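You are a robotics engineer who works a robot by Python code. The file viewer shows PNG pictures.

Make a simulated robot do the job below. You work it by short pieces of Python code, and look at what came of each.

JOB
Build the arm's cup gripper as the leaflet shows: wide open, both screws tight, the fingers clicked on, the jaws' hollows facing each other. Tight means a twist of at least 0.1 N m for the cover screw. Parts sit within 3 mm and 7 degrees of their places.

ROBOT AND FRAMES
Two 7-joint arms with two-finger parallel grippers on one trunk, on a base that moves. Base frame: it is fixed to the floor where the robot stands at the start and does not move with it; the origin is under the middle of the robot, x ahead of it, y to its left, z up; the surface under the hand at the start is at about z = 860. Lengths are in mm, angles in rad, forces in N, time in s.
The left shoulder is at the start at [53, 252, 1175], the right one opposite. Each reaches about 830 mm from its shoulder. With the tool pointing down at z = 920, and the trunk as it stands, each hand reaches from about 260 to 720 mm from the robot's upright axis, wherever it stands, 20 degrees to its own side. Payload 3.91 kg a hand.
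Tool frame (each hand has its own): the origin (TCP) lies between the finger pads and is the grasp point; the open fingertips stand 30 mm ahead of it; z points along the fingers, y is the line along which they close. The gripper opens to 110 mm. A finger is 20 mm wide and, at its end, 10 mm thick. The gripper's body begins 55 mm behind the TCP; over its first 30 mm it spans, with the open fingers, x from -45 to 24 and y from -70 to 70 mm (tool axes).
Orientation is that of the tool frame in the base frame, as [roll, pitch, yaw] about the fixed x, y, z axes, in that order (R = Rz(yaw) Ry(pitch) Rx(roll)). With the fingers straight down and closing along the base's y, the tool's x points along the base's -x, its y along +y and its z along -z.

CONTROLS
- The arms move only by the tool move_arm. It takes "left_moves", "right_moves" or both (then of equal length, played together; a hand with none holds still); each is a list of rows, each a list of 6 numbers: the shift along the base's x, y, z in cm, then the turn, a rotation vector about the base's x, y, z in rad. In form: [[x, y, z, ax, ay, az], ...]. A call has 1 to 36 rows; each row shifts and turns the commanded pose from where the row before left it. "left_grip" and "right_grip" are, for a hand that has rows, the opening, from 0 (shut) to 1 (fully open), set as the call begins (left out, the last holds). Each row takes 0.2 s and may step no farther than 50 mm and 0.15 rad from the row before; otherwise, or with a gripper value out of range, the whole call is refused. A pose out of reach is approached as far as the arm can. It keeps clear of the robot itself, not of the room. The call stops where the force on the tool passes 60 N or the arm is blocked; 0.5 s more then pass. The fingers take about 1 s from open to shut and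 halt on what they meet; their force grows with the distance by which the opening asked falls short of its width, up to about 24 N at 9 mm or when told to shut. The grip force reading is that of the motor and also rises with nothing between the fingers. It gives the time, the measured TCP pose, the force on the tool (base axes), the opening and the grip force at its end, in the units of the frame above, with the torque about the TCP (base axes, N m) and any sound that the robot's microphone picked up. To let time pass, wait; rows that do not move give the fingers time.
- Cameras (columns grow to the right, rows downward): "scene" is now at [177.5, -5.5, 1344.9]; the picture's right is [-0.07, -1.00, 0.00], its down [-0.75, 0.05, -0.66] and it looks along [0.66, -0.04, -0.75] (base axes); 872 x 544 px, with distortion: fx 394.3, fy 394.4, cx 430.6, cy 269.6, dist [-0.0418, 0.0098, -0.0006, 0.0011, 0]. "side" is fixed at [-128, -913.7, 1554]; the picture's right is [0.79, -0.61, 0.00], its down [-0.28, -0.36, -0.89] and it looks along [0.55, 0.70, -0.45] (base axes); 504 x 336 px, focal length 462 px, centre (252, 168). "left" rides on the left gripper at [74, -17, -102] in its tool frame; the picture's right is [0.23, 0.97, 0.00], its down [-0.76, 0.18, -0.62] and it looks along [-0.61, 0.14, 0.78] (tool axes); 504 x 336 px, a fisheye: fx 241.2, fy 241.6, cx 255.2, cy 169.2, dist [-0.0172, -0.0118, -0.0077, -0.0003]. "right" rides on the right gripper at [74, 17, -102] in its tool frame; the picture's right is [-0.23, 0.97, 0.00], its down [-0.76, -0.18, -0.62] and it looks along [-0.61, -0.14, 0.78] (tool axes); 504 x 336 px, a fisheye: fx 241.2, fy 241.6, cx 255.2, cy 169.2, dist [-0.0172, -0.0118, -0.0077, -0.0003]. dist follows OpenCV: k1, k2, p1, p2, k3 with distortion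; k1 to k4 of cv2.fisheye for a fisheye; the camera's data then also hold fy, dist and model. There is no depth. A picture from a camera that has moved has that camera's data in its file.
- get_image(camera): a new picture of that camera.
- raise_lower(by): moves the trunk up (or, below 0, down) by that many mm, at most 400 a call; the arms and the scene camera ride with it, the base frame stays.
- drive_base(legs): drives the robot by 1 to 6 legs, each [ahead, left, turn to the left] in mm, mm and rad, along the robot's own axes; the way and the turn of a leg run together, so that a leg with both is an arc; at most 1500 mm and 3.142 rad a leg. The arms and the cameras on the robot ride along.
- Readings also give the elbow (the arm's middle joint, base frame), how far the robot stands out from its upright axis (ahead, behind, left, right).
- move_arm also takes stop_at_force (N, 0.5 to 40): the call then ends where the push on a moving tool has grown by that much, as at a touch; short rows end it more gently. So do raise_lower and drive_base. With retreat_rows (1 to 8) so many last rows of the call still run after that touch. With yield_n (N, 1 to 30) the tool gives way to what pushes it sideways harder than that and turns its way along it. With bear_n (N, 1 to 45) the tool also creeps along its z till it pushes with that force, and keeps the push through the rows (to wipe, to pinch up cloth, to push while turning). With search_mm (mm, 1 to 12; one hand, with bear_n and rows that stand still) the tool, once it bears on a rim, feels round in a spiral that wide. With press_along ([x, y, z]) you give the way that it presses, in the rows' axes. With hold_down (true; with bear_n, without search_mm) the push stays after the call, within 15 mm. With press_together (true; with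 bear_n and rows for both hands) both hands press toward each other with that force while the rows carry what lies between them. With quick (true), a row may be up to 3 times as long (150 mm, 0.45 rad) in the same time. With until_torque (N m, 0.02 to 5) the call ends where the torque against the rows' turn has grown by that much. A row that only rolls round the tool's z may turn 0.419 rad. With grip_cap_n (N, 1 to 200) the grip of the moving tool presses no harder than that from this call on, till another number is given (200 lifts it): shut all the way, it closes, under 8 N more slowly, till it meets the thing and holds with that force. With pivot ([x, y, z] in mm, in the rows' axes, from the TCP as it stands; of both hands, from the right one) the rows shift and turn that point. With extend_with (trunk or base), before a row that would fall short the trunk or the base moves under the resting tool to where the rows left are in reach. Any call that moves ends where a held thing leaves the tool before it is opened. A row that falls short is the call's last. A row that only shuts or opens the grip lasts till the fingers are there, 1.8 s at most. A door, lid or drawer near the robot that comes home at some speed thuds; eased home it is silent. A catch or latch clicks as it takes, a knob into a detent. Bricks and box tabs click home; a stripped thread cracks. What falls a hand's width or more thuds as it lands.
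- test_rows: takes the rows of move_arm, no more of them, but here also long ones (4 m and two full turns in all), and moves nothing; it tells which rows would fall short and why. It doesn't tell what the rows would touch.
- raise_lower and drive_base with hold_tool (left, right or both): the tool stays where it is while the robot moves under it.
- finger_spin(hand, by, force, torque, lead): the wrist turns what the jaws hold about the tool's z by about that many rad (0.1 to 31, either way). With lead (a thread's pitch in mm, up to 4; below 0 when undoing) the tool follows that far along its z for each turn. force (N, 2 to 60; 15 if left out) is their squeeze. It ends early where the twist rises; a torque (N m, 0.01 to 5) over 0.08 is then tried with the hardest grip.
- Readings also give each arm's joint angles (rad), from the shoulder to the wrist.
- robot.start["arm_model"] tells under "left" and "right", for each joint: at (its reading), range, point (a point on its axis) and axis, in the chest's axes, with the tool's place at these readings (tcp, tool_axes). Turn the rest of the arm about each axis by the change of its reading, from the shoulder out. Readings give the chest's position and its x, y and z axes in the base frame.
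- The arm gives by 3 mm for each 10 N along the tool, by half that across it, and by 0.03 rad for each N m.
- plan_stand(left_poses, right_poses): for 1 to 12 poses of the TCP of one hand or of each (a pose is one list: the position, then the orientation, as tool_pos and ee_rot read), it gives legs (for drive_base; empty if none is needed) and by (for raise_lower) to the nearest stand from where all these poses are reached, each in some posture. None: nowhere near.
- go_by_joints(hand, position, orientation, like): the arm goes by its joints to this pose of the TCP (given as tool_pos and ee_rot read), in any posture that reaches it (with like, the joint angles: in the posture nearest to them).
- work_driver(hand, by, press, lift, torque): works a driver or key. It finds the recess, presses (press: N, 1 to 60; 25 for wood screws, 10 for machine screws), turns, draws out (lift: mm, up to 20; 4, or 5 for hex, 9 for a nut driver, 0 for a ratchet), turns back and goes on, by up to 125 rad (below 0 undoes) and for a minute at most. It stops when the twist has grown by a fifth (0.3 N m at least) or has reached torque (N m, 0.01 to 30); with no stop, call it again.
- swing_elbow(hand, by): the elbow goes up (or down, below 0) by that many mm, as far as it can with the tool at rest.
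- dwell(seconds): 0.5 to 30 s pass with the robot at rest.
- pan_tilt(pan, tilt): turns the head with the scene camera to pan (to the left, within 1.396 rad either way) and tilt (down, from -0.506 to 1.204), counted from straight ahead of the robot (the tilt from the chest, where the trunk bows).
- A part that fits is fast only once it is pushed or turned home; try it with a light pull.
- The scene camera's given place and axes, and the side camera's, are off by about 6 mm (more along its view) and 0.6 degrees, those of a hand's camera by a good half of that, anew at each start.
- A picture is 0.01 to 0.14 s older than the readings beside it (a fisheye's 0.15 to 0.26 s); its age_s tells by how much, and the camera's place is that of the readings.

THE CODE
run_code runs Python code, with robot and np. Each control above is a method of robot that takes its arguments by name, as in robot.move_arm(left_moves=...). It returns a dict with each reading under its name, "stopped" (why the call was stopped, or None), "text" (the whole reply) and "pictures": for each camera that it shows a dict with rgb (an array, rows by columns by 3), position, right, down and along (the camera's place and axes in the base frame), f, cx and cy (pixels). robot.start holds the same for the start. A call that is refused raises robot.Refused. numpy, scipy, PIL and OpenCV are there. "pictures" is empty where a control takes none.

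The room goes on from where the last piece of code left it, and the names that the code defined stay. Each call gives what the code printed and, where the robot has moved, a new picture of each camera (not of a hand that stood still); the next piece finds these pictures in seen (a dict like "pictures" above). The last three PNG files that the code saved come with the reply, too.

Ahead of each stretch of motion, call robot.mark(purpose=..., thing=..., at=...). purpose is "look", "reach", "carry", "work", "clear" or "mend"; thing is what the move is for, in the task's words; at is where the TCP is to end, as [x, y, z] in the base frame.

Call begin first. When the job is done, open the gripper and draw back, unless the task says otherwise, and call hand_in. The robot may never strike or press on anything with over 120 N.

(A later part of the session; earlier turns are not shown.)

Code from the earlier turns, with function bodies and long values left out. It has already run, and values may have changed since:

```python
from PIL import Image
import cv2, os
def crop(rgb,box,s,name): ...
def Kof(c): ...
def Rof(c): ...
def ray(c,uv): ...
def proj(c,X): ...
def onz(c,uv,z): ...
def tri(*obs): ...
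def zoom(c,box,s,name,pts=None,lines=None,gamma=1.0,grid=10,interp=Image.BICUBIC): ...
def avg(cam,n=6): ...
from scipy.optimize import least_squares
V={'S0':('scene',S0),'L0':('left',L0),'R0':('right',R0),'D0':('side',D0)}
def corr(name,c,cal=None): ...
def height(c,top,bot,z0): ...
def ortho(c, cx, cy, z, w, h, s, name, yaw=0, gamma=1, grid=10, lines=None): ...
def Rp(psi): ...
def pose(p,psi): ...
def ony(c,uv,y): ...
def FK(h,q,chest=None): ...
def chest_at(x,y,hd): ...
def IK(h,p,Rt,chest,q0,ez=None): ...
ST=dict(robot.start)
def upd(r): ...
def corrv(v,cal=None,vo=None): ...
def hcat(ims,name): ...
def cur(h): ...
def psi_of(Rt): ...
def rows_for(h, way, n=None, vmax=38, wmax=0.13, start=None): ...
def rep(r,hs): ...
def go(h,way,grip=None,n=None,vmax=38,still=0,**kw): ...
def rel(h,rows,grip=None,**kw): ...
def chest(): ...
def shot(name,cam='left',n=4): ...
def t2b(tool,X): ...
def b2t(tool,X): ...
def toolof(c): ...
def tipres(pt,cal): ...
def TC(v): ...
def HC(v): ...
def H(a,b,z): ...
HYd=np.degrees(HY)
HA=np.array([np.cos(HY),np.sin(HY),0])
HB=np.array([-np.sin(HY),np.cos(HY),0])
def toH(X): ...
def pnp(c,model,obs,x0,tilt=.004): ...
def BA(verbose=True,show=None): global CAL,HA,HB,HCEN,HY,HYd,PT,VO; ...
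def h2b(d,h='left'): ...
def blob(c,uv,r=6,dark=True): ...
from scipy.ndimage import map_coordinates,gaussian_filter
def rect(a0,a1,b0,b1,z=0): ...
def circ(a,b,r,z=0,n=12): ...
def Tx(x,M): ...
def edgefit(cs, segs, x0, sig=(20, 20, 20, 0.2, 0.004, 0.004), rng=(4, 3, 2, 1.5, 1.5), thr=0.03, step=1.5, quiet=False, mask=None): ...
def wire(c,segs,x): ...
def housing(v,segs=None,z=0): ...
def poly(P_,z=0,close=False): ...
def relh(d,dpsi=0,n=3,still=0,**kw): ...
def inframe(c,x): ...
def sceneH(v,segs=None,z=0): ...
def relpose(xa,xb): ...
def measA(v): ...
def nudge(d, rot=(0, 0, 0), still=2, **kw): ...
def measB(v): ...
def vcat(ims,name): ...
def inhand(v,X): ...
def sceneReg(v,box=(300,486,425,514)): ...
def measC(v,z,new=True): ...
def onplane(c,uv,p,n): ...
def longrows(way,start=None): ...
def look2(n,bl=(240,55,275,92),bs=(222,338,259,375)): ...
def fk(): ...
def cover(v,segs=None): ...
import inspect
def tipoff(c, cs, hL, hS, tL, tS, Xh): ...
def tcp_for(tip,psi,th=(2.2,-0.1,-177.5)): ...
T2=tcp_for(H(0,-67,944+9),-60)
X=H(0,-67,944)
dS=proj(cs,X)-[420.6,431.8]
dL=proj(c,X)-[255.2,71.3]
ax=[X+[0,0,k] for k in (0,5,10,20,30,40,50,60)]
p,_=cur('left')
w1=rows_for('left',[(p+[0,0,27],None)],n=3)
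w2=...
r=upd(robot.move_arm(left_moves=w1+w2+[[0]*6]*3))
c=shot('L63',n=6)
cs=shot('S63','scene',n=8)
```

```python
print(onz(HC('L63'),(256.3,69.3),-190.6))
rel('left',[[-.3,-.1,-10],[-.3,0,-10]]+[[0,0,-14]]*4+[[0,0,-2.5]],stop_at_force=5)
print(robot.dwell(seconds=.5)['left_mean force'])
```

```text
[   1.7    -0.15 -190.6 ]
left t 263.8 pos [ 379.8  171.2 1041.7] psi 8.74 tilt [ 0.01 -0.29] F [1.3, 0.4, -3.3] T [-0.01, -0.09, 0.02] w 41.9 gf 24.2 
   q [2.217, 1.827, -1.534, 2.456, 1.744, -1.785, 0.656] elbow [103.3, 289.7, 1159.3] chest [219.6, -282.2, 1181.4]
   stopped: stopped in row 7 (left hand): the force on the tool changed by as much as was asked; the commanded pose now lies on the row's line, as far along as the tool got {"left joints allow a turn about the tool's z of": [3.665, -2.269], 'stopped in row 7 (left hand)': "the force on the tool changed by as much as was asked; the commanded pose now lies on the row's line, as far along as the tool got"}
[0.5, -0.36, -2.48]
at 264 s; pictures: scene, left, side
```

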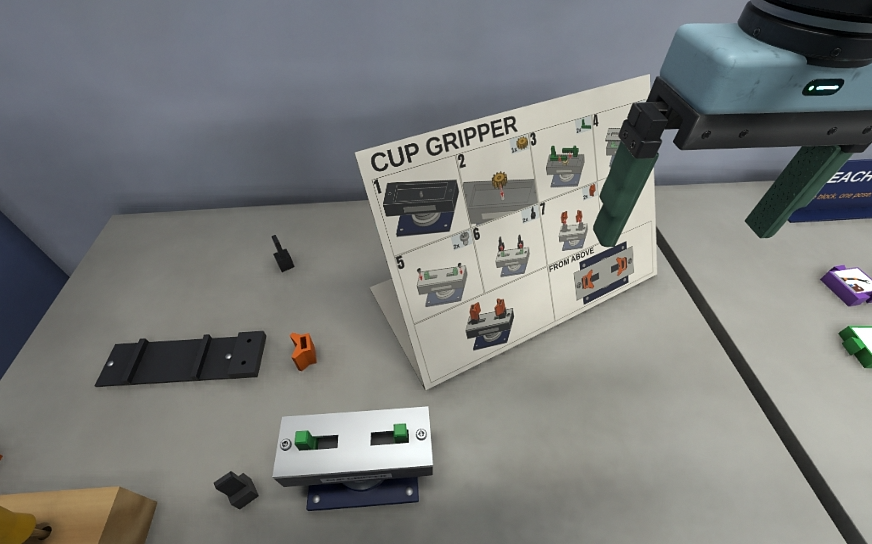

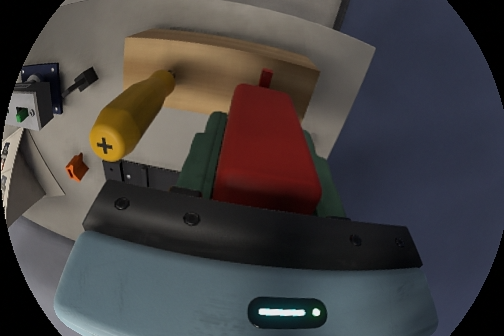

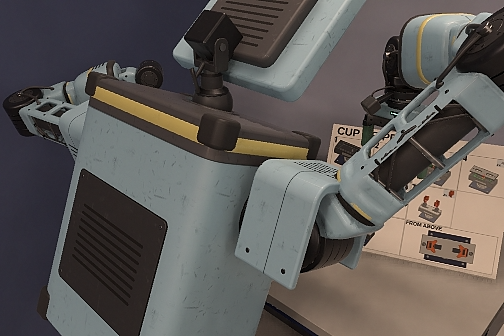

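```python
def views_of(X,maxd=400,names=None):
    o=[]
    for k in (names or V):
        c_=corrv(k);d=np.array(X)-c_['position']
        if d@c_['along']<=0.3*np.linalg.norm(d): continue
        u=proj(c_,X);h_,w_=c_['rgb'].shape[:2]
        if 15<u[0]<w_-15 and 12<u[1]<h_-12 and np.linalg.norm(d)<maxd: o.append((k,np.round(u).astype(int).tolist(),int(np.linalg.norm(d))))
    return o
print(views_of(PT['fingN']-[0,0,30]))
print(views_of(PT['fingF']-[0,0,30]))
cs=shot('S64','scene',n=12)
hcat([zoom(cs,(205,460,270,520),12,None,gamma=.55),zoom(cs,(260,225,305,285),12,None,gamma=.55)],'a.png')
zoom(cs,(455,195,665,360),7,'b.png',grid=0)
```

```text
[('L0', [118, 55], 378), ('L6', [404, 85], 232), ('L7', [408, 83], 223), ('L8', [407, 87], 224), ('L9', [415, 92], 217), ('L12', [356, 101], 222), ('L13', [356, 99], 220), ('L14', [362, 106], 210), ('L22', [78, 217], 293), ('L23', [71, 228], 283), ('L33', [76, 84], 347), ('L34', [76, 84], 347), ('L47', [248, 24], 195), ('L48', [248, 22], 193), ('L49', [249, 22], 183), ('L50', [249, 22], 183), ('L51', [36, 133], 237), ('L52', [30, 138], 231), ('L57', [77, 84], 350), ('L58', [287, 26], 350), ('L59', [287, 27], 343), ('L60', [291, 28], 333)]
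[('L10', [363, 93], 169), ('L11', [384, 104], 143), ('L15', [229, 245], 260), ('L16', [233, 268], 250), ('L22', [366, 260], 307), ('L23', [372, 270], 299), ('L35', [300, 178], 388), ('L37', [303, 185], 375), ('L38', [303, 189], 369), ('L39', [303, 188], 374), ('L40', [219, 191], 371), ('L41', [312, 186], 369), ('L42', [310, 181], 377), ('L44', [147, 245], 281), ('L45', [142, 259], 274), ('L46', [142, 258], 273), ('L47', [487, 130], 390), ('L48', [488, 129], 388), ('L51', [412, 195], 233), ('L52', [418, 202], 226)]
at 264 s; pictures: a.png, b.png
```

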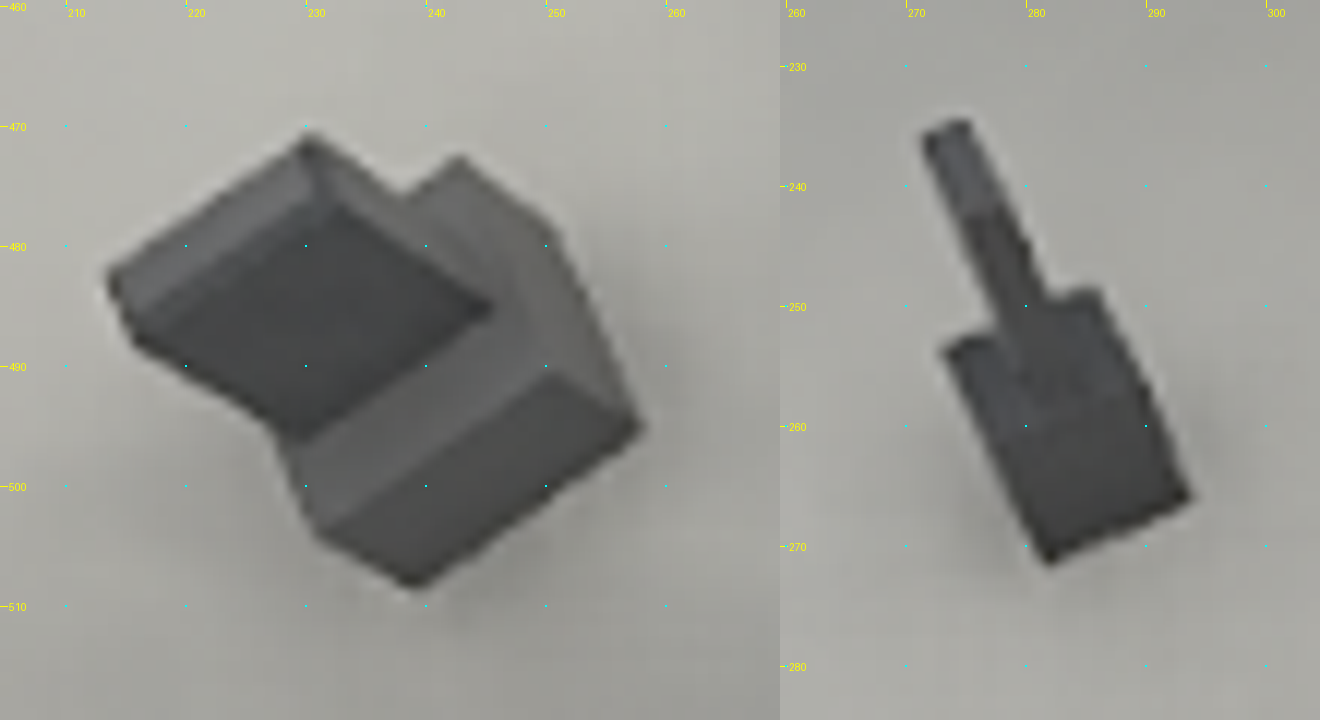

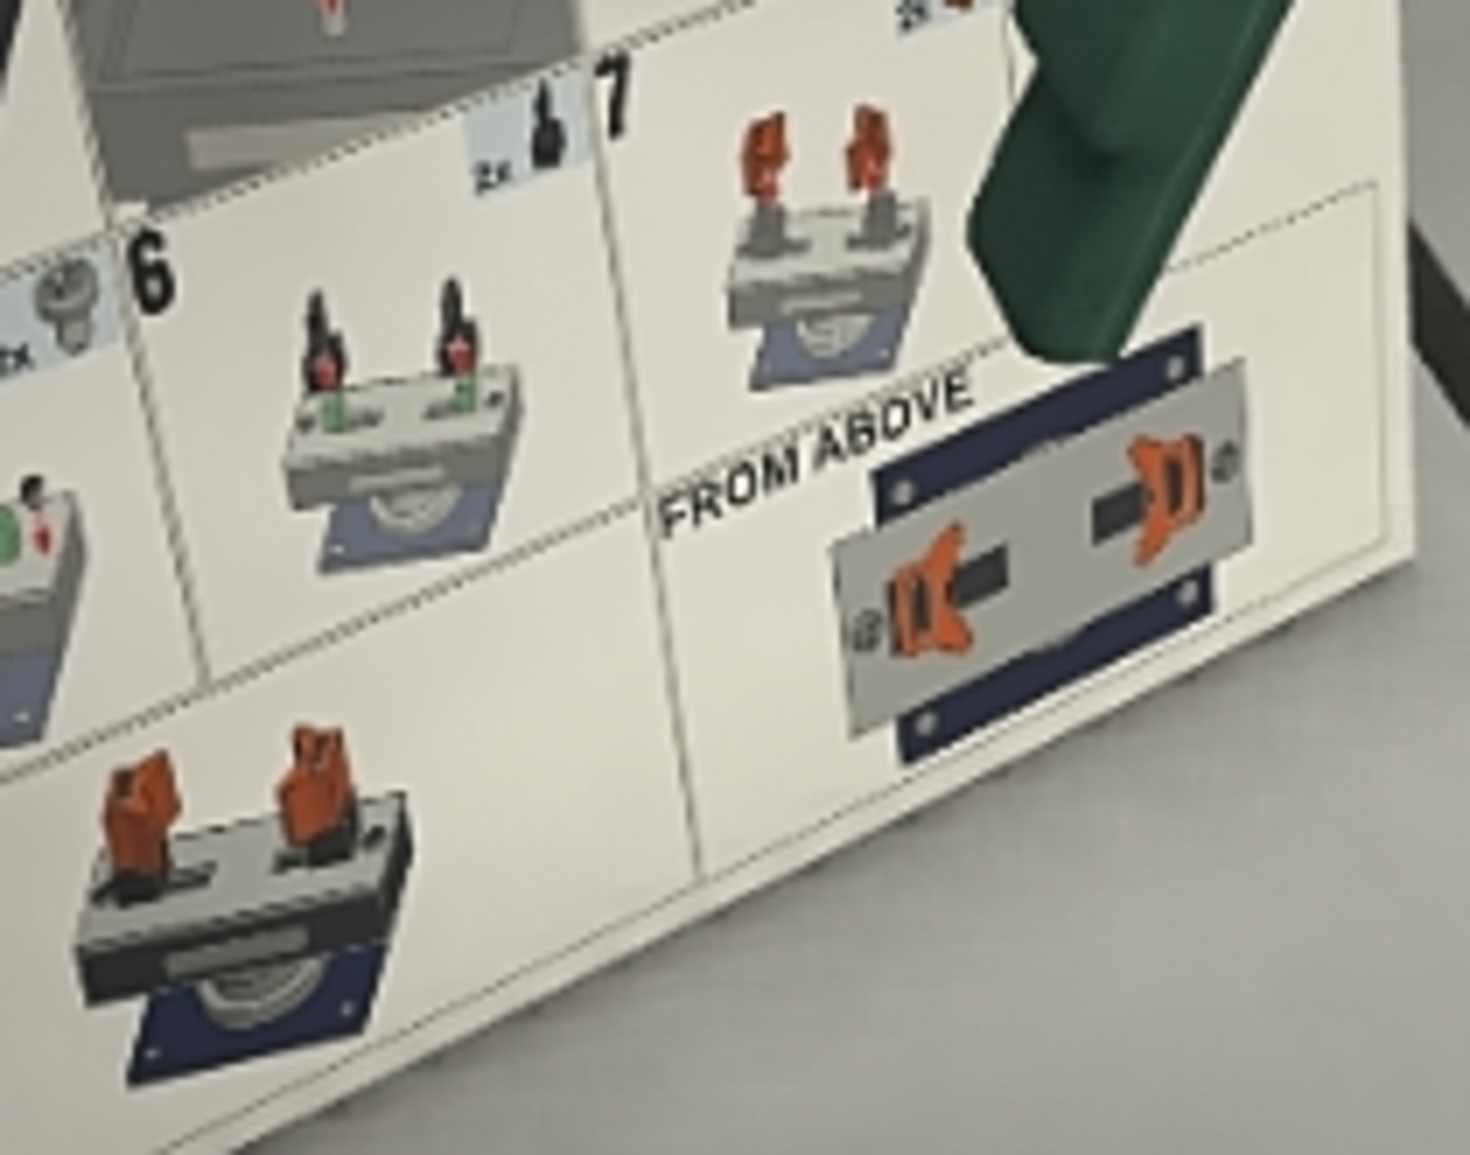

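```python
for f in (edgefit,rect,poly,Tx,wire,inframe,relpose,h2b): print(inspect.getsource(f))
def crop(v,X,r=35,s=8,g=.5,**kw):
    c_=corrv(v);u=proj(c_,X);return zoom(c_,(u[0]-r,u[1]-r,u[0]+r,u[1]+r),s,None,gamma=g,**kw)
XN=PT['fingN']-[0,0,30];XF=PT['fingF']-[0,0,30]
vcat([hcat([crop(v,XN) for v in ('L9','L14','L49')],None),hcat([crop(v,XF,r=47,s=6) for v in ('L10','L11','L52')],None)],'a.png')
```

```text
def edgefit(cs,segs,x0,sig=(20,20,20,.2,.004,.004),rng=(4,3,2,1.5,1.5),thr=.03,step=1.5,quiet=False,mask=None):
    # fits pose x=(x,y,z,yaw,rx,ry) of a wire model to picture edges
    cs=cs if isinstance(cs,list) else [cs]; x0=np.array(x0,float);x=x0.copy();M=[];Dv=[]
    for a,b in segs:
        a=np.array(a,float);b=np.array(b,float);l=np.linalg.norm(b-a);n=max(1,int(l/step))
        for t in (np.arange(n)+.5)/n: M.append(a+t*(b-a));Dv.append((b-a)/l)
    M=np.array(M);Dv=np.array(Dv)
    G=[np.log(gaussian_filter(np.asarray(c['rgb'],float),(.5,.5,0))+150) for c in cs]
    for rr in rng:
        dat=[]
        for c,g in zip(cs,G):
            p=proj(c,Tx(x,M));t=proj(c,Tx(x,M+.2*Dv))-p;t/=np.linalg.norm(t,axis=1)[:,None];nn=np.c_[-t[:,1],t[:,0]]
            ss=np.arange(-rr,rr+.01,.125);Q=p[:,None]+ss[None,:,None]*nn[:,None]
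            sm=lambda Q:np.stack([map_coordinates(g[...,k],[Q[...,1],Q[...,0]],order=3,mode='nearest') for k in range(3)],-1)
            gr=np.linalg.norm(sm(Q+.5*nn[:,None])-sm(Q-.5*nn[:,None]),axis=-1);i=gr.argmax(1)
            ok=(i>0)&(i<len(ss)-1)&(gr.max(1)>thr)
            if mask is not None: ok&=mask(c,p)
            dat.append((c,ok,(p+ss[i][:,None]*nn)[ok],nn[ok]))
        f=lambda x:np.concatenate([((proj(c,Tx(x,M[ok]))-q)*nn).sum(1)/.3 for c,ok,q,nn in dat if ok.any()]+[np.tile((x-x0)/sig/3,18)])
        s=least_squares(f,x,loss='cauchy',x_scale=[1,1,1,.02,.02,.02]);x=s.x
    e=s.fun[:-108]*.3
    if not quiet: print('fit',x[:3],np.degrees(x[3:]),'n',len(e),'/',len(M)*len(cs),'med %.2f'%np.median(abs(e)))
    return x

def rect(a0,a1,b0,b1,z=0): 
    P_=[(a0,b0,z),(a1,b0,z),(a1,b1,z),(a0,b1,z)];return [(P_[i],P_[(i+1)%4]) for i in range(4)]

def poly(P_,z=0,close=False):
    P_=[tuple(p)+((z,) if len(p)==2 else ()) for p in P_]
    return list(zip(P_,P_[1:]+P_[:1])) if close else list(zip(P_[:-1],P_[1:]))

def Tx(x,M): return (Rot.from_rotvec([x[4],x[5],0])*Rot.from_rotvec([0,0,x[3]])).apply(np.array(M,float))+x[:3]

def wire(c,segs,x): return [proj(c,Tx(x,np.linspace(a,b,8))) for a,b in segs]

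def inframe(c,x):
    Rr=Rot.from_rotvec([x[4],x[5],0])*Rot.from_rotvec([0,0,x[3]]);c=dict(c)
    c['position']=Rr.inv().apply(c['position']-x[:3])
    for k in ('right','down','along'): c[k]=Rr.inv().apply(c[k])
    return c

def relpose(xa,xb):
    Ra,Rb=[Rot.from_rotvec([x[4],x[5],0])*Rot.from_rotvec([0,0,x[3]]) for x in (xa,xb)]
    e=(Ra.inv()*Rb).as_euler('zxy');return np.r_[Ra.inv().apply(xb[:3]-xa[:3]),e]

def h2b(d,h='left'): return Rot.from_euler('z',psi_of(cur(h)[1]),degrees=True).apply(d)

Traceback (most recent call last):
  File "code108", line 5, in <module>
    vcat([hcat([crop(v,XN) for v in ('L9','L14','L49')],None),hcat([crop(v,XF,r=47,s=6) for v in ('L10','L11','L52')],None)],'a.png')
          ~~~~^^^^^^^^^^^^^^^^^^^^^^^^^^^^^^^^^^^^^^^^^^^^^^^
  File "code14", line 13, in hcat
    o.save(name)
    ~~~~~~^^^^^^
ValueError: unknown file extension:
at 264 s; pictures: none, as the robot has not moved
```

```python
def sheet(rows,name):
    W=max(sum(i.width for i in r) for r in rows);Hh=sum(max(i.height for i in r) for r in rows)
    o=Image.new('RGB',(W,Hh));y=0
    for r in rows:
        x=0
        for i in r: o.paste(i,(x,y));x+=i.width
        y+=max(i.height for i in r)
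    o.save(name)
sheet([[crop(v,XN) for v in ('L9','L14','L49')],[crop(v,XF,r=47,s=6) for v in ('L10','L11','L52')]],'a.png')
```

```text
at 264 s; pictures: a.png
```

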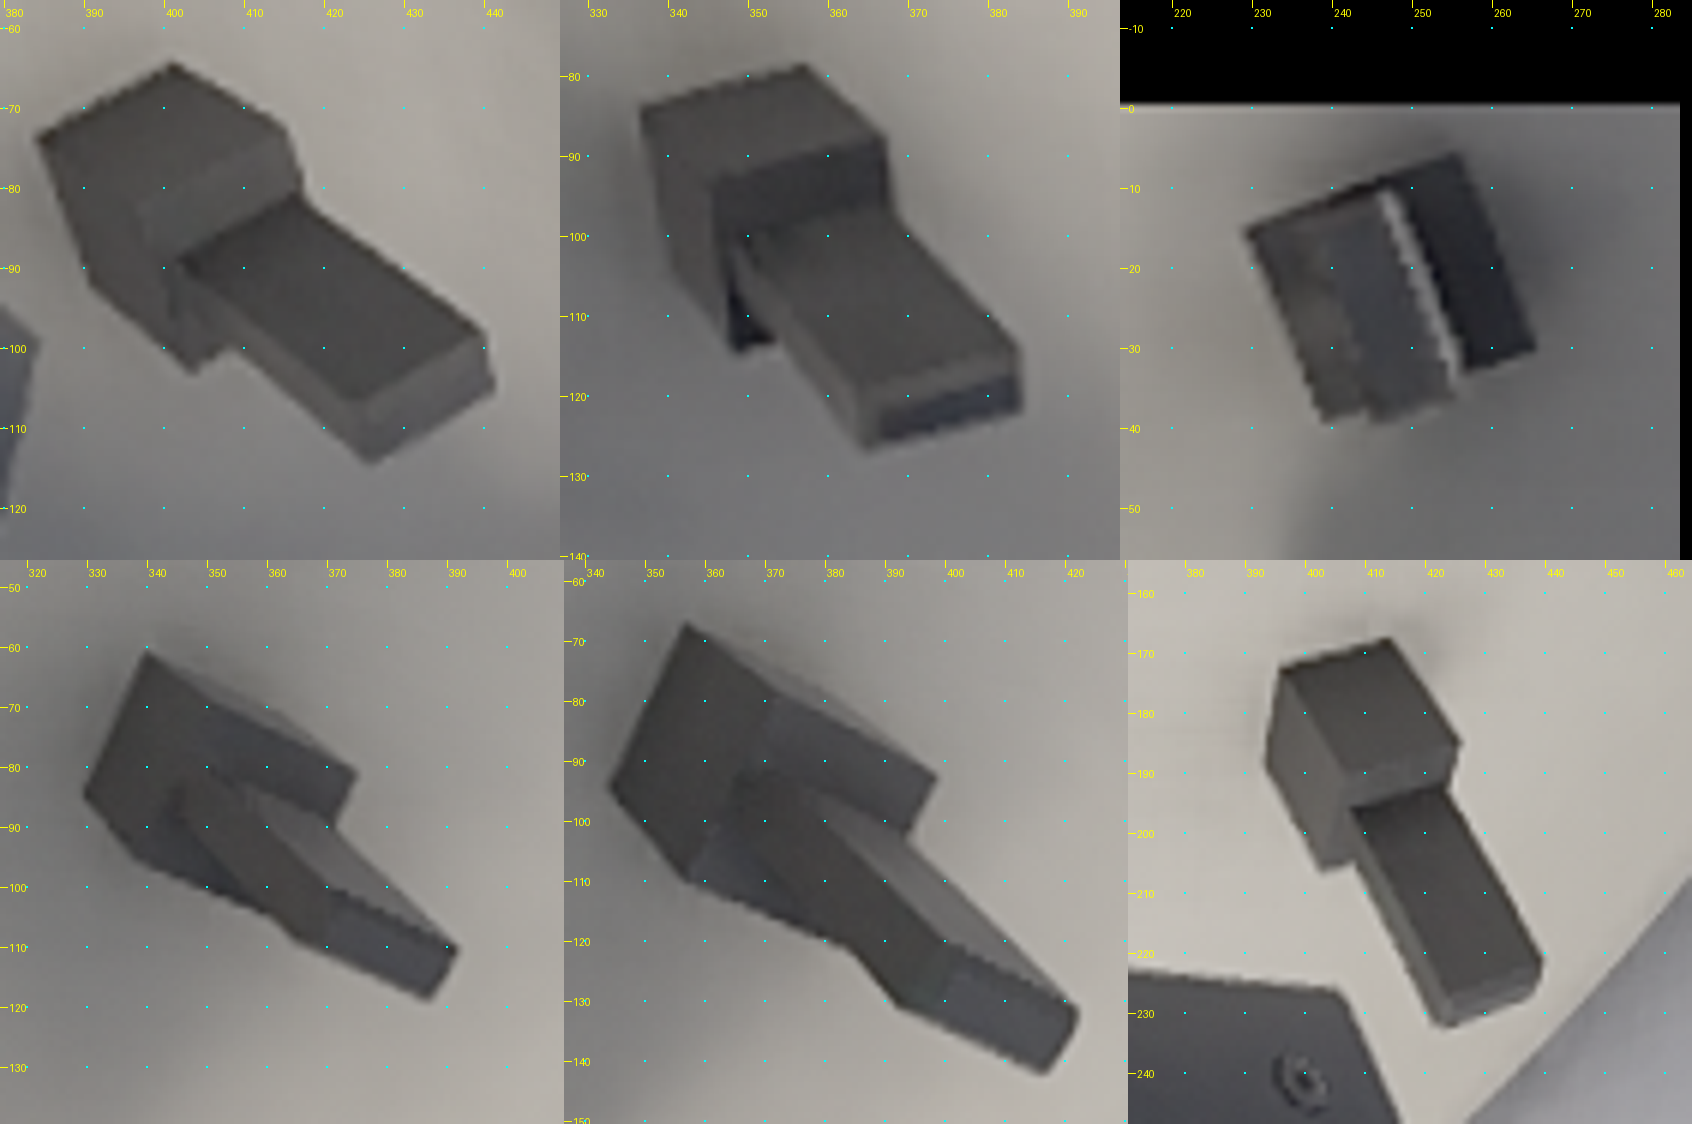

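```python
from scipy.spatial import ConvexHull
def boxpts(hx,hy,z0,z1,ch=0,ox=0,oy=0):
    P_=[(ox+sx*hx,oy+sy*hy,z) for z in (z0,z1-ch) for sx in (-1,1) for sy in (-1,1)]
    if ch: P_+=[(ox+sx*(hx-ch),oy+sy*(hy-ch),z1) for sx in (-1,1) for sy in (-1,1)]
    return np.array(P_,float)
def silh(c,parts,step=1.2):
    # outline samples of a union of convex parts (world points): list of (part,i,j,t)
    PP=[proj(c,q) for q in parts];Hs=[ConvexHull(p).vertices for p in PP];o=[]
    for k,(p,h) in enumerate(zip(PP,Hs)):
        for i,j in zip(h,np.roll(h,-1)):
            l=np.linalg.norm(p[j]-p[i]);n=int(l/step)
            for t in (np.arange(n)+.5)/max(n,1):
                if min(t,1-t)*l<.9: continue
                q=p[i]+t*(p[j]-p[i])
                if all(m==k or cv2.pointPolygonTest(PP[m][Hs[m]].astype(np.float32),(float(q[0]),float(q[1])),True)<-1.2 for m in range(len(parts))): o.append((k,i,j,t))
    return o
def silfit(cs,model,x0,sig,rng=(5,3,2,1.5,1.5),thr=.02,mask=None,pol=1,quiet=False):
    # model(x,view index) -> list of convex parts; pol=1: darker inside, 0: any colour edge
    x0=np.array(x0,float);x=x0.copy();sig=np.array(sig,float)
    G=[np.log(gaussian_filter(np.asarray(c['rgb'],float),(.5,.5,0))+150) for c in cs]
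    def pts(parts,S,dt=0):
        A=np.concatenate(parts);off=np.r_[0,np.cumsum([len(p) for p in parts])];k,i,j=[S[:,m].astype(int) for m in range(3)];t=S[:,3:]+dt
        return A[off[k]+i]*(1-t)+A[off[k]+j]*t
    for rr in rng:
        dat=[]
        for vi,(c,g) in enumerate(zip(cs,G)):
            parts=model(x,vi);S=np.array(silh(c,parts));p=proj(c,pts(parts,S));t=proj(c,pts(parts,S,.01))-p;t/=np.linalg.norm(t,axis=1)[:,None];nn=np.c_[t[:,1],-t[:,0]]
            ss=np.arange(-rr,rr+.01,.125);Q=p[:,None]+ss[None,:,None]*nn[:,None]
            sm=lambda Q:np.stack([map_coordinates(g[...,k],[Q[...,1],Q[...,0]],order=3,mode='nearest') for k in range(3)],-1)
            d=sm(Q+.5*nn[:,None])-sm(Q-.5*nn[:,None]);gr=d.mean(-1)*pol if pol else np.linalg.norm(d,axis=-1);i=gr.argmax(1)
            ok=(i>0)&(i<len(ss)-1)&(gr.max(1)>thr)
            if mask is not None: ok&=mask(vi,p)
            dat.append((vi,c,S[ok],(p+ss[i][:,None]*nn)[ok],nn[ok]))
        f=lambda x:np.concatenate([((proj(c,pts(model(x,vi),S))-q)*nn).sum(1)/.3 for vi,c,S,q,nn in dat if len(S)]+[np.tile((x-x0)/sig/3,18)])
        s=least_squares(f,x,loss='cauchy',x_scale=np.minimum(sig,1));x=s.x
    e=s.fun[:-18*len(x)]*.3
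    if not quiet: print('n',[len(d[2]) for d in dat],'med %.2f'%np.median(abs(e)))
    return x
def outl(c,parts):
    o=[]
    for q in parts:
        h=ConvexHull(proj(c,q)).vertices
        for i,j in zip(h,np.roll(h,-1)): o.append(proj(c,np.linspace(q[i],q[j],5)))
    return o
def fparts(d): return [boxpts(d[0],d[1],0,d[2]),boxpts(d[3],d[4],d[2]-1,d[5],ch=.8,ox=d[6] if len(d)>6 else 0,oy=d[7] if len(d)>6 else 0)]
vs=['L9','L14','L49','S64','L10','L11','L52','S64'];who=[0,0,0,0,1,1,1,1];cams=[corrv(v) for v in vs]
def mdl(x,vi):
    k=who[vi];q=x[8+3*k:11+3*k];o=x[14+3*vi:17+3*vi]
    return [Tx([q[0],q[1],859,q[2],0,0],P_)+o for P_ in fparts(x[:8])]
x0=np.r_[11,11,22,9,3,60,0,0,453.3,-56.3,np.radians(-45),788.7,1.3,np.radians(38),np.zeros(24)]
sg=np.r_[2,2,3,2,2,3,2,2,5,5,.2,5,5,.2,np.ones(24)]
x=silfit(cams,mdl,x0,sg);print(x[:8],x[8:10],np.degrees(x[10]),x[11:13],np.degrees(x[13]));print(x[14:].reshape(-1,3));XFIN=x
ims=[crop(v,[XN,XF][who[i]],r=44 if who[i] else 33,s=4.5 if who[i] else 6,lines=outl(cams[i],mdl(x,i)),grid=0) for i,v in enumerate(vs)]
sheet([ims[:4],ims[4:]],'a.png')
```

```text
n [111, 104, 78, 82, 128, 168, 122, 56] med 0.12
[10.8  10.74 24.46  8.86  3.28 61.29 -0.1   0.14] [452.67 -58.  ] -48.17522838932649 [787.81   0.71] 37.12358471568815
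[[ 0.34 -0.64  0.01]
 [-0.18 -0.53 -0.24]
 [-0.67  0.38 -0.07]
 [ 0.47  0.73  0.78]
 [-0.18 -0.12 -1.3 ]
 [ 1.36 -0.1  -0.6 ]
 [-1.2   0.55 -0.26]
 [ 0.04 -0.34 -0.28]]
at 264 s; pictures: a.png
```

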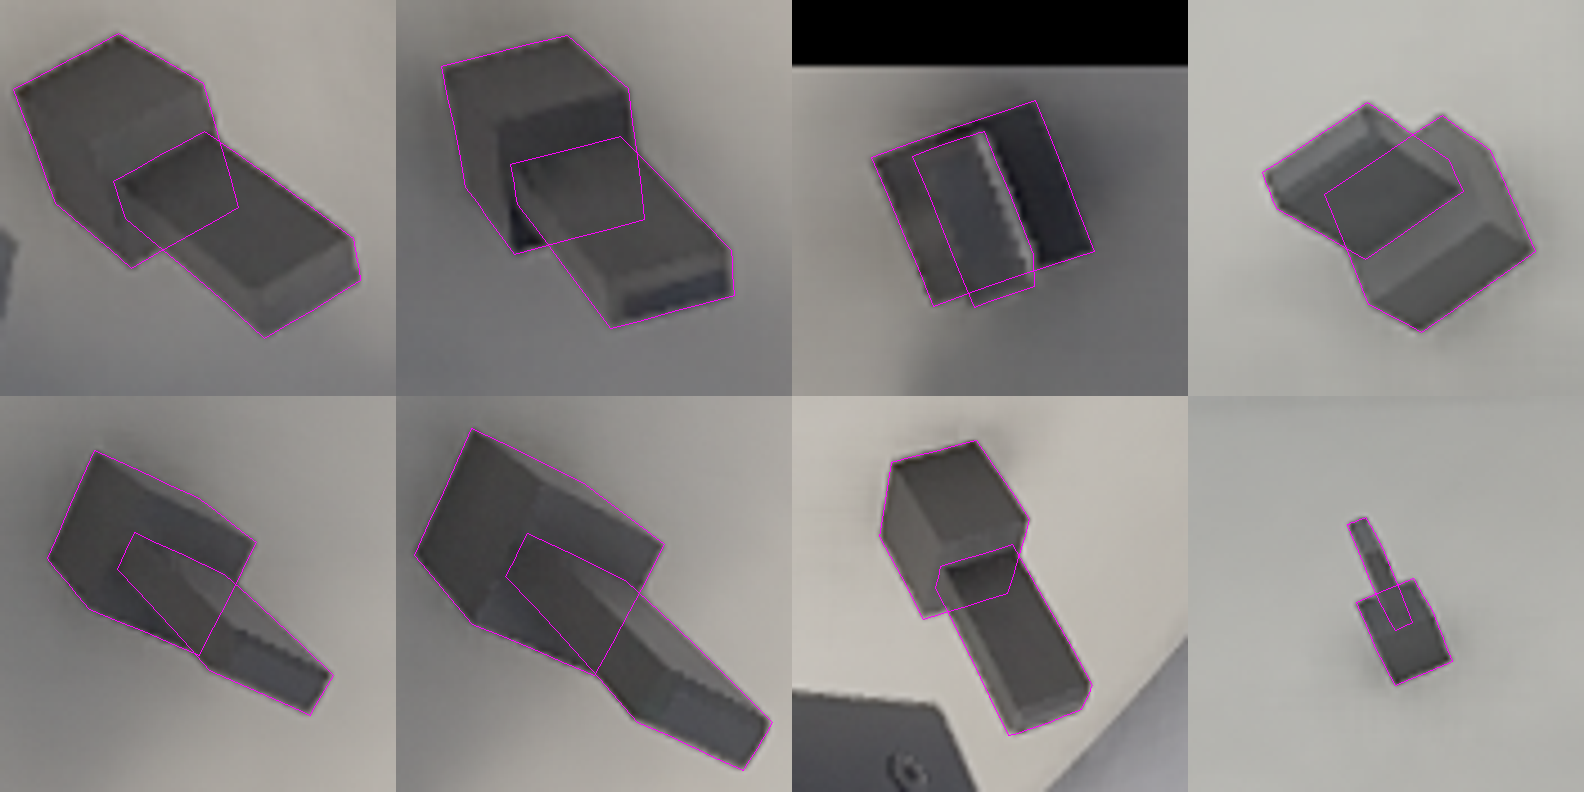

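```python
FD=[10.78,10.78,24.4,8.87,3.25,61.3]
FN=np.array([452.7,-58.0]);FNy=-48.2;FF=np.array([787.8,.7]);FFy=37.1
p,_=cur('left')
ex=[(p+[0,0,30],None),(p+45*HA+[0,0,58],None),((520,120,1085),0)]
way=ex+[((480,-30,990),FNy),(np.r_[FN,960],FNy),(np.r_[FN,917],FNy),(np.r_[FN,1000],FNy),(H(0,47,1025),HYd),(H(0,47,993),HYd)]
print(robot.test_rows(left_moves=longrows(way))['text'])
pose=lambda q,s:list(map(float,q))+Rp(s).as_euler('xyz').tolist()
print(robot.plan_stand(left_poses=[pose(np.r_[FN,917],FNy),pose(np.r_[FN,985],FNy),pose(H(0,47,1020),HYd),pose(H(0,-47,1000),HYd),pose(np.r_[FF,917],FFy),pose([455,259,905],8)]))
```

```text
left hand would fall short: row 5, 7 (row 5: joint 4 at its end (1 is at the shoulder); short by 8.0 mm and 0.0 rad; another posture of the arm reaches the last pose; with extend_with the robot looks for a place from which the rows are in reach)
{'stopped': None, 'text': 'legs: [[0.0, 75.0, 0.0]]\nby: -100.0', 'legs': [[0.0, 75.0, 0.0]], 'by': -100.0, 'pictures': {}}
at 264 s; pictures: scene, side
```

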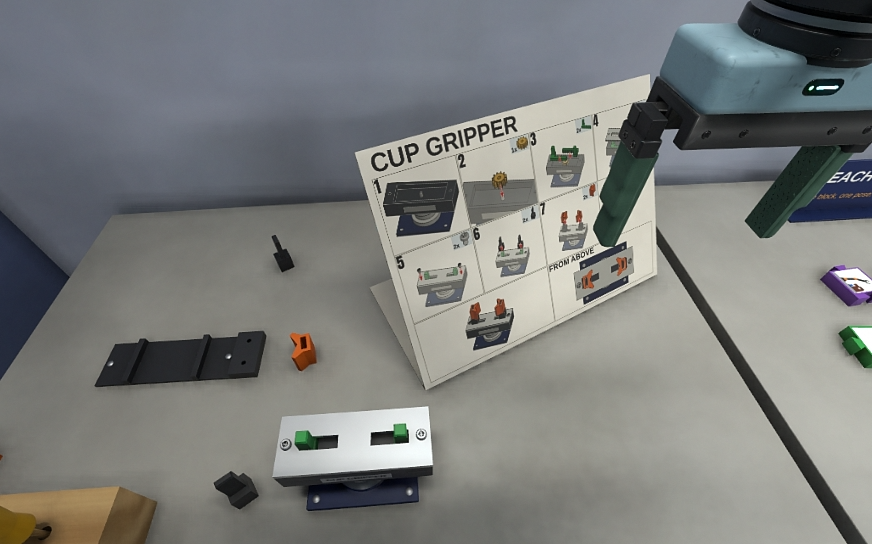

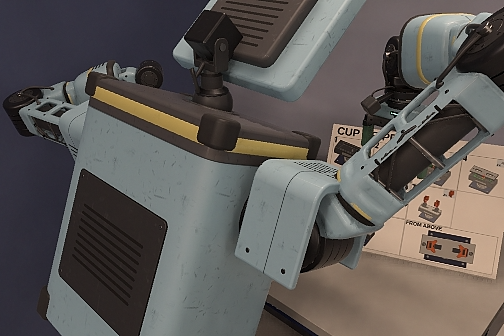

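```python
robot.mark(purpose='clear',thing='red electric driver',at=[520,120,1085])
rel('left',[[0,0,0]],grip=64/110)
r=upd(robot.raise_lower(by=30));rep(r,['left','right']);print(ST['chest axes'],ST['trunk travel left (down, up)'],ST['head pan, tilt'])
p,_=cur('left')
ex=[(p+45*HA+[0,0,25],None),((520,120,1085),0)]
way=ex+[((480,-30,990),FNy),(np.r_[FN,960],FNy),(np.r_[FN,917],FNy),(np.r_[FN,960],FNy),(H(0,60,1025),HYd),(H(0,47,993),HYd),((690,-45,1000),20),(np.r_[FF,960],FFy),(np.r_[FF,917],FFy)]
print(robot.test_rows(left_moves=longrows(way))['text'])
```

```text
left t 265.1 pos [ 379.8  171.3 1041.8] psi 8.74 tilt [-0.01 -0.18] F [-0.6, 0.0, -0.1] T [-0.01, -0.01, 0.01] w 63.8 gf 0.1 
   q [2.215, 1.827, -1.534, 2.456, 1.744, -1.785, 0.656] elbow [103.3, 289.7, 1159.3] chest [219.5, -282.2, 1181.4]
   stopped: None {'left_mean force': [0.19, -0.05, -0.87], 'right_mean force': [0.32, -0.01, -0.2], "left joints allow a turn about the tool's z of": [3.665, -2.269]}
left t 266.2 pos [ 379.3  170.  1071.8] psi 8.23 tilt [-0.12  0.21] F [0.4, -0.2, -0.3] T [0.01, -0.03, -0.01] w 63.8 gf 0.1 
   q [1.176, 1.908, -0.768, 2.423, 1.803, -1.48, 0.599] elbow [89.1, 278.5, 1282.2] chest [208.3, -283.3, 1213.1]
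right t 266.2 pos [ 590.8 -436.7 1204.9] psi 8.23 tilt [-0.03 -0.  ] F [-0.3, -0.8, -0.2] T [-0.01, -0.02, 0.01] w 109.9 gf 0.0 
   q [-0.134, 2.484, 0.81, 2.028, -0.801, 1.337, -2.203] elbow [428.4, -695.1, 1444.7] chest [208.3, -283.3, 1213.1]
   stopped: None {}
[[0.9383, 0.1344, -0.3187], [-0.1418, 0.9899, 0.0], [0.3154, 0.0452, 0.9479]] [-463.0, 52.0] [-0.066, 0.843]
every row is in reach
at 266 s; pictures: scene, right, left, side
```

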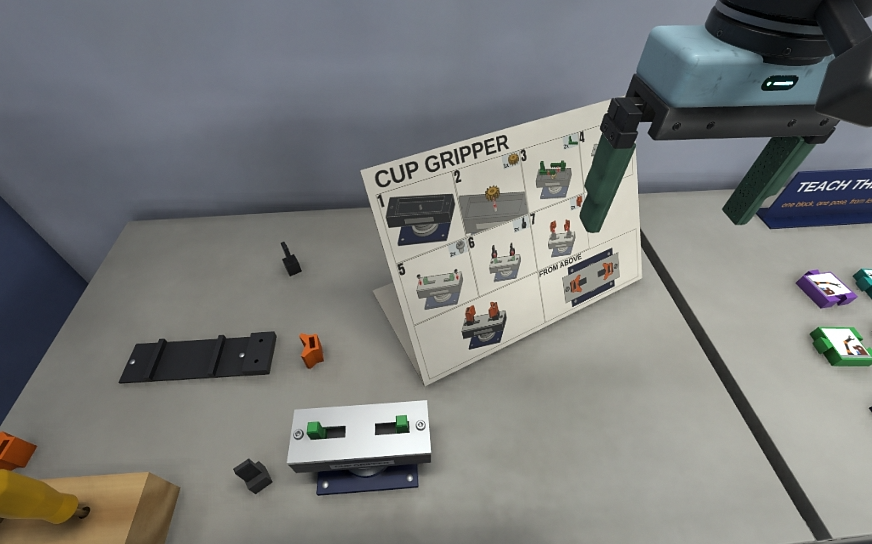

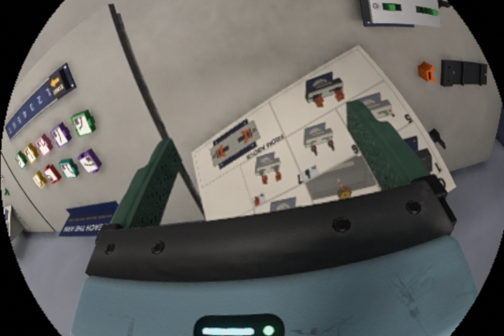

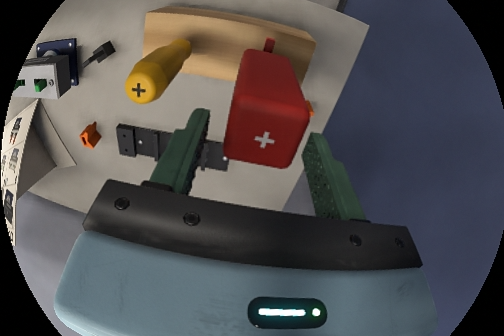

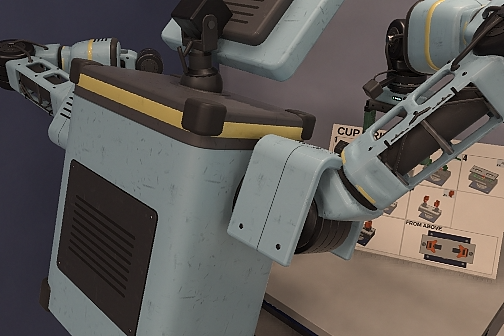

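```python
cs=shot('S65','scene',n=10);c=shot('L65',n=4)
robot.mark(purpose='reach',thing='first finger',at=[452.7,-58,917])
way=[(p+48*HA+[0,0,22],None),((490,140,1090),0),((490,20,1040),-30),(np.r_[FN,962],FNy)]
go('left',way,still=3)
c=shot('L66',n=6)
def fing_in_hand(v,x0,sig=(5,5,2,.1,.004,.004),mask=None,show='a.png',rng=(5,3,2,1.5,1.5),pol=1):
    hc=HC(v);m=lambda x,vi:[Tx(x,P_) for P_ in fparts(FD)]
    x=silfit([hc],m,x0,sig,mask=mask,rng=rng,pol=pol);print('finger',x[:3],np.degrees(x[3:]))
    u=proj(hc,Tx(x,[0,0,30]));zoom(hc,(u[0]-60,u[1]-60,u[0]+60,u[1]+60),8,show,lines=outl(hc,m(x,0)),gamma=.55);return x
xf=fing_in_hand('L66',np.r_[inhand('L66',np.r_[FN,859]),0,0,0]);print(inhand('L66',np.r_[FN,859]))
```

```text
left t 270.0 pos [466.3 -38.6 987.1] psi -43.57 tilt [ 0.33 -0.87] F [0.1, 0.1, -0.5] T [-0.01, -0.01, 0.0] w 63.8 gf 0.1 
   q [1.466, 0.935, -1.232, 2.443, 1.388, -1.754, 0.548] elbow [357.2, 246.1, 1126.7] chest [205.6, -283.2, 1213.3]
   stopped: stopped in row 13 (left hand): the arm was blocked (forearm on something outside); the commanded pose is now the measured one {"left joints allow a turn about the tool's z of": [3.491, -2.443], 'the left forearm leant on something, up to 74 N': '', 'hardest press of base, trunk or arm so far': '69 N', 'stops so far': 1, 'stopped in row 13 (left hand)': 'the arm was blocked (forearm on something outside); the commanded pose is now the measured one'}
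n [90] med 0.13
finger [   1.39  -23.66 -126.34] [-3.9  -0.32 -0.04]
[   1.91  -24.84 -127.36]
at 270 s; hardest press of base, trunk or arm so far: 69 N; pictures: scene, left, side, a.png
```

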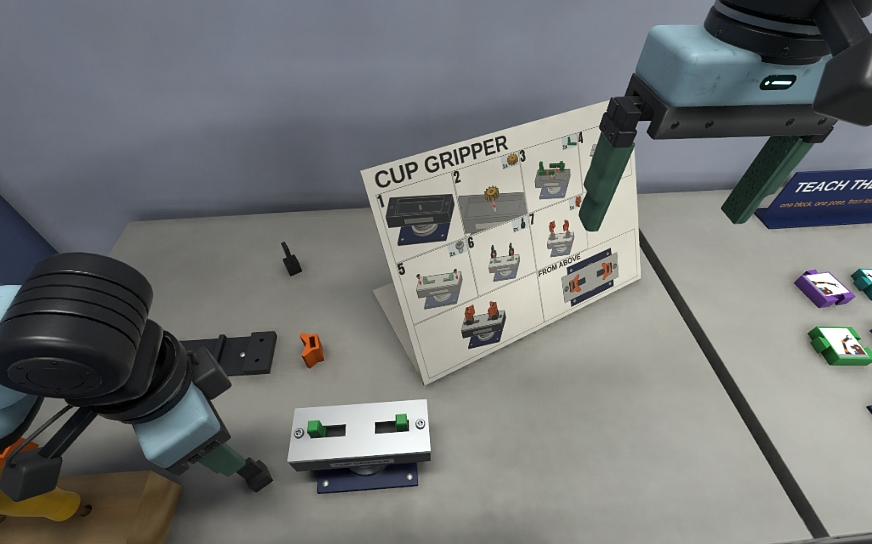

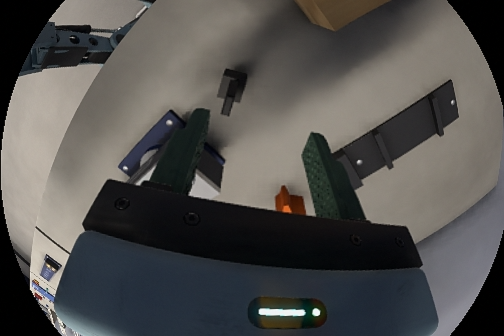

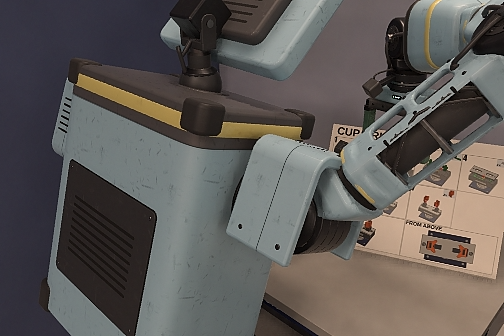

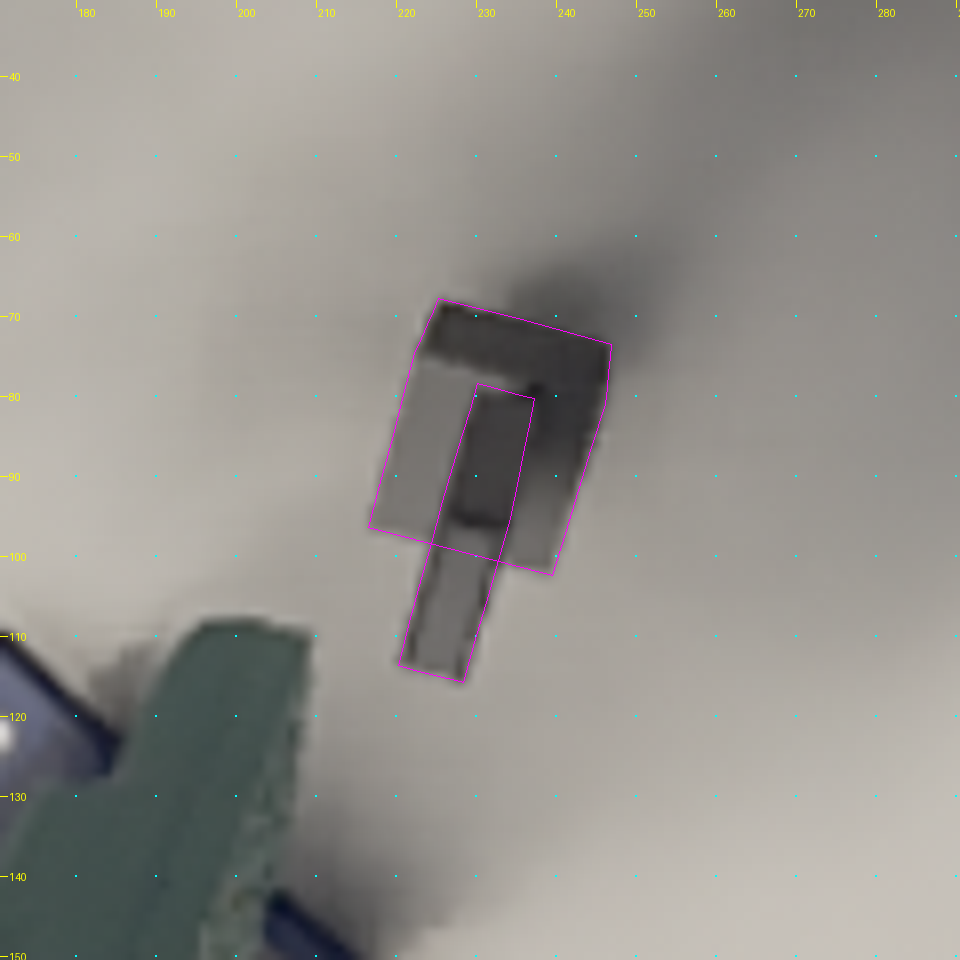

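```python
robot.mark(purpose='mend',thing='left elbow off the driver',at=cur('left')[0].tolist())
r=upd(robot.swing_elbow(hand='left',by=190));rep(r,'left');print(r['text'])
c=shot('L67',n=6);cs=shot('S67','scene',n=6)
hcat([zoom(V['S65'][1],(0,420,200,544),4,None,grid=20,gamma=.7),zoom(cs,(0,420,200,544),4,None,grid=20,gamma=.7)],'b.png')
```

```text
left t 272.3 pos [466.7 -38.3 986.8] psi -43.46 tilt [ 0.25 -0.79] F [-0.5, -0.7, -1.2] T [-0.01, 0.01, 0.03] w 63.8 gf 0.1 
   q [2.431, 0.801, -2.297, 2.443, 1.562, -1.091, 0.611] elbow [376.8, 221.4, 1320.8] chest [205.8, -282.7, 1213.5]
   stopped: None {'hardest press of base, trunk or arm so far': '69 N', 'stops so far': 1}
time_s: 272.3
left_tool_pos: [466.7, -38.3, 986.8]
left_ee_rot: [3.129, 0.007, 2.383]
left_contact_force: [-0.5, -0.7, -1.2]
left_torque: [-0.01, 0.01, 0.03]
left_width: 63.8
left_finger_force: 0.1
left_joint angles: [2.431, 0.801, -2.297, 2.443, 1.562, -1.091, 0.611]
left_elbow: [376.8, 221.4, 1320.8]
right_tool_pos: [590.2, -436.3, 1204.7]
right_ee_rot: [3.141, 0.003, -2.998]
right_contact_force: [-0.2, -0.3, -0.6]
right_torque: [-0.01, 0.01, -0.03]
right_width: 109.9
right_finger_force: 0.0
right_joint angles: [-0.141, 2.487, 0.808, 2.028, -0.805, 1.332, -2.204]
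right_elbow: [423.6, -693.0, 1448.8]
trunk travel left (down, up): [-464.0, 50.0]
robot x, y, heading: [182.5, -285.4, 0.147]
stands out: [431.0, 280.0, 553.0, 515.0]
chest position: [205.8, -282.7, 1213.5]
chest axes: [[0.9399, 0.1347, -0.3137], [-0.1419, 0.9899, -0.0002], [0.3105, 0.0447, 0.9495]]
head pan, tilt: [-0.066, 0.843]
hardest press of base, trunk or arm so far: 69 N
stops so far: 1
at 272 s; hardest press of base, trunk or arm so far: 69 N; pictures: scene, side, b.png
```

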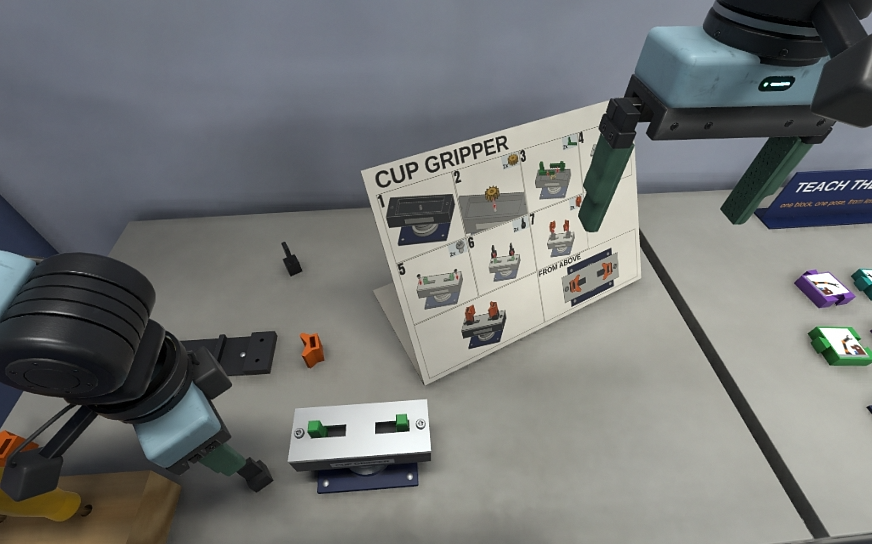

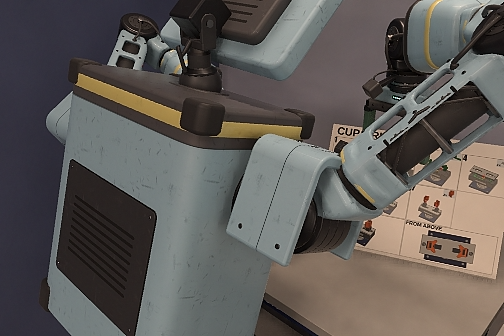

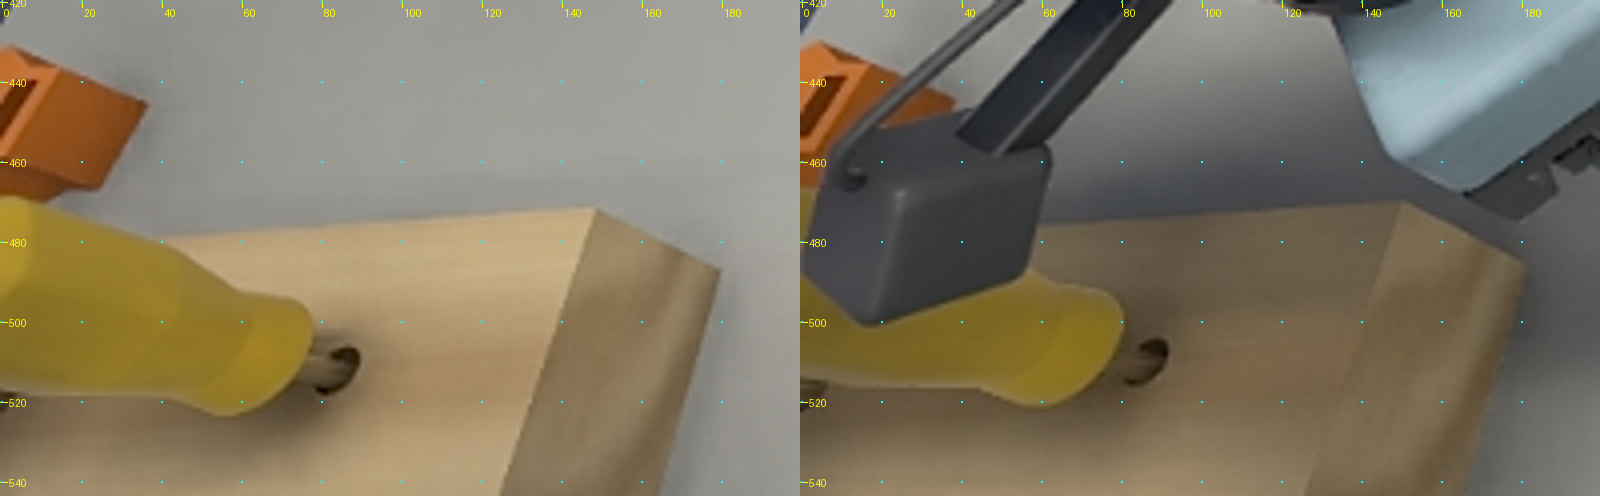

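```python
def hand2base(X):
    p,Rt=cur('left');return p+Rt.apply(np.array(X)*[-1,1,-1])
xf=fing_in_hand('L67',xf,sig=(5,5,2,.1,.01,.01))
Fb=hand2base(xf[:3]);print(Fb,psi_of(cur('left')[1])+np.degrees(xf[3]))
robot.mark(purpose='reach',thing='first finger',at=[452.7,-58,917])
go('left',[(Fb+[0,0,103],-47.8),(Fb+[0,0,66],-47.8)],grip=26/110,still=3,vmax=25)
c=shot('L68',n=6);zoom(c,(190,60,330,220),6,'b.png',gamma=.55)
```

```text
n [89] med 0.13
finger [   0.82  -23.56 -126.68] [-4.61 -0.84 -0.04]
[452.83 -55.41 859.84] -48.06491472507451
left t 273.9 pos [452.4 -58.2 925.4] psi -47.93 tilt [ 0.13 -0.23] F [-0.5, -0.4, -0.4] T [0.01, 0.03, 0.0] w 25.9 gf 0.0 
   q [2.107, 0.775, -2.185, 2.433, 1.311, -1.159, 0.688] elbow [408.8, 219.4, 1246.5] chest [205.8, -282.9, 1213.5]
   stopped: None {'left_mean force': [0.02, -0.06, -0.36], 'right_mean force': [-0.16, -0.49, -0.1], "left joints allow a turn about the tool's z of": [3.665, -2.443], 'hardest press of base, trunk or arm so far': '69 N', 'stops so far': 1}
at 274 s; hardest press of base, trunk or arm so far: 69 N; pictures: scene, left, side, a.png, b.png
```

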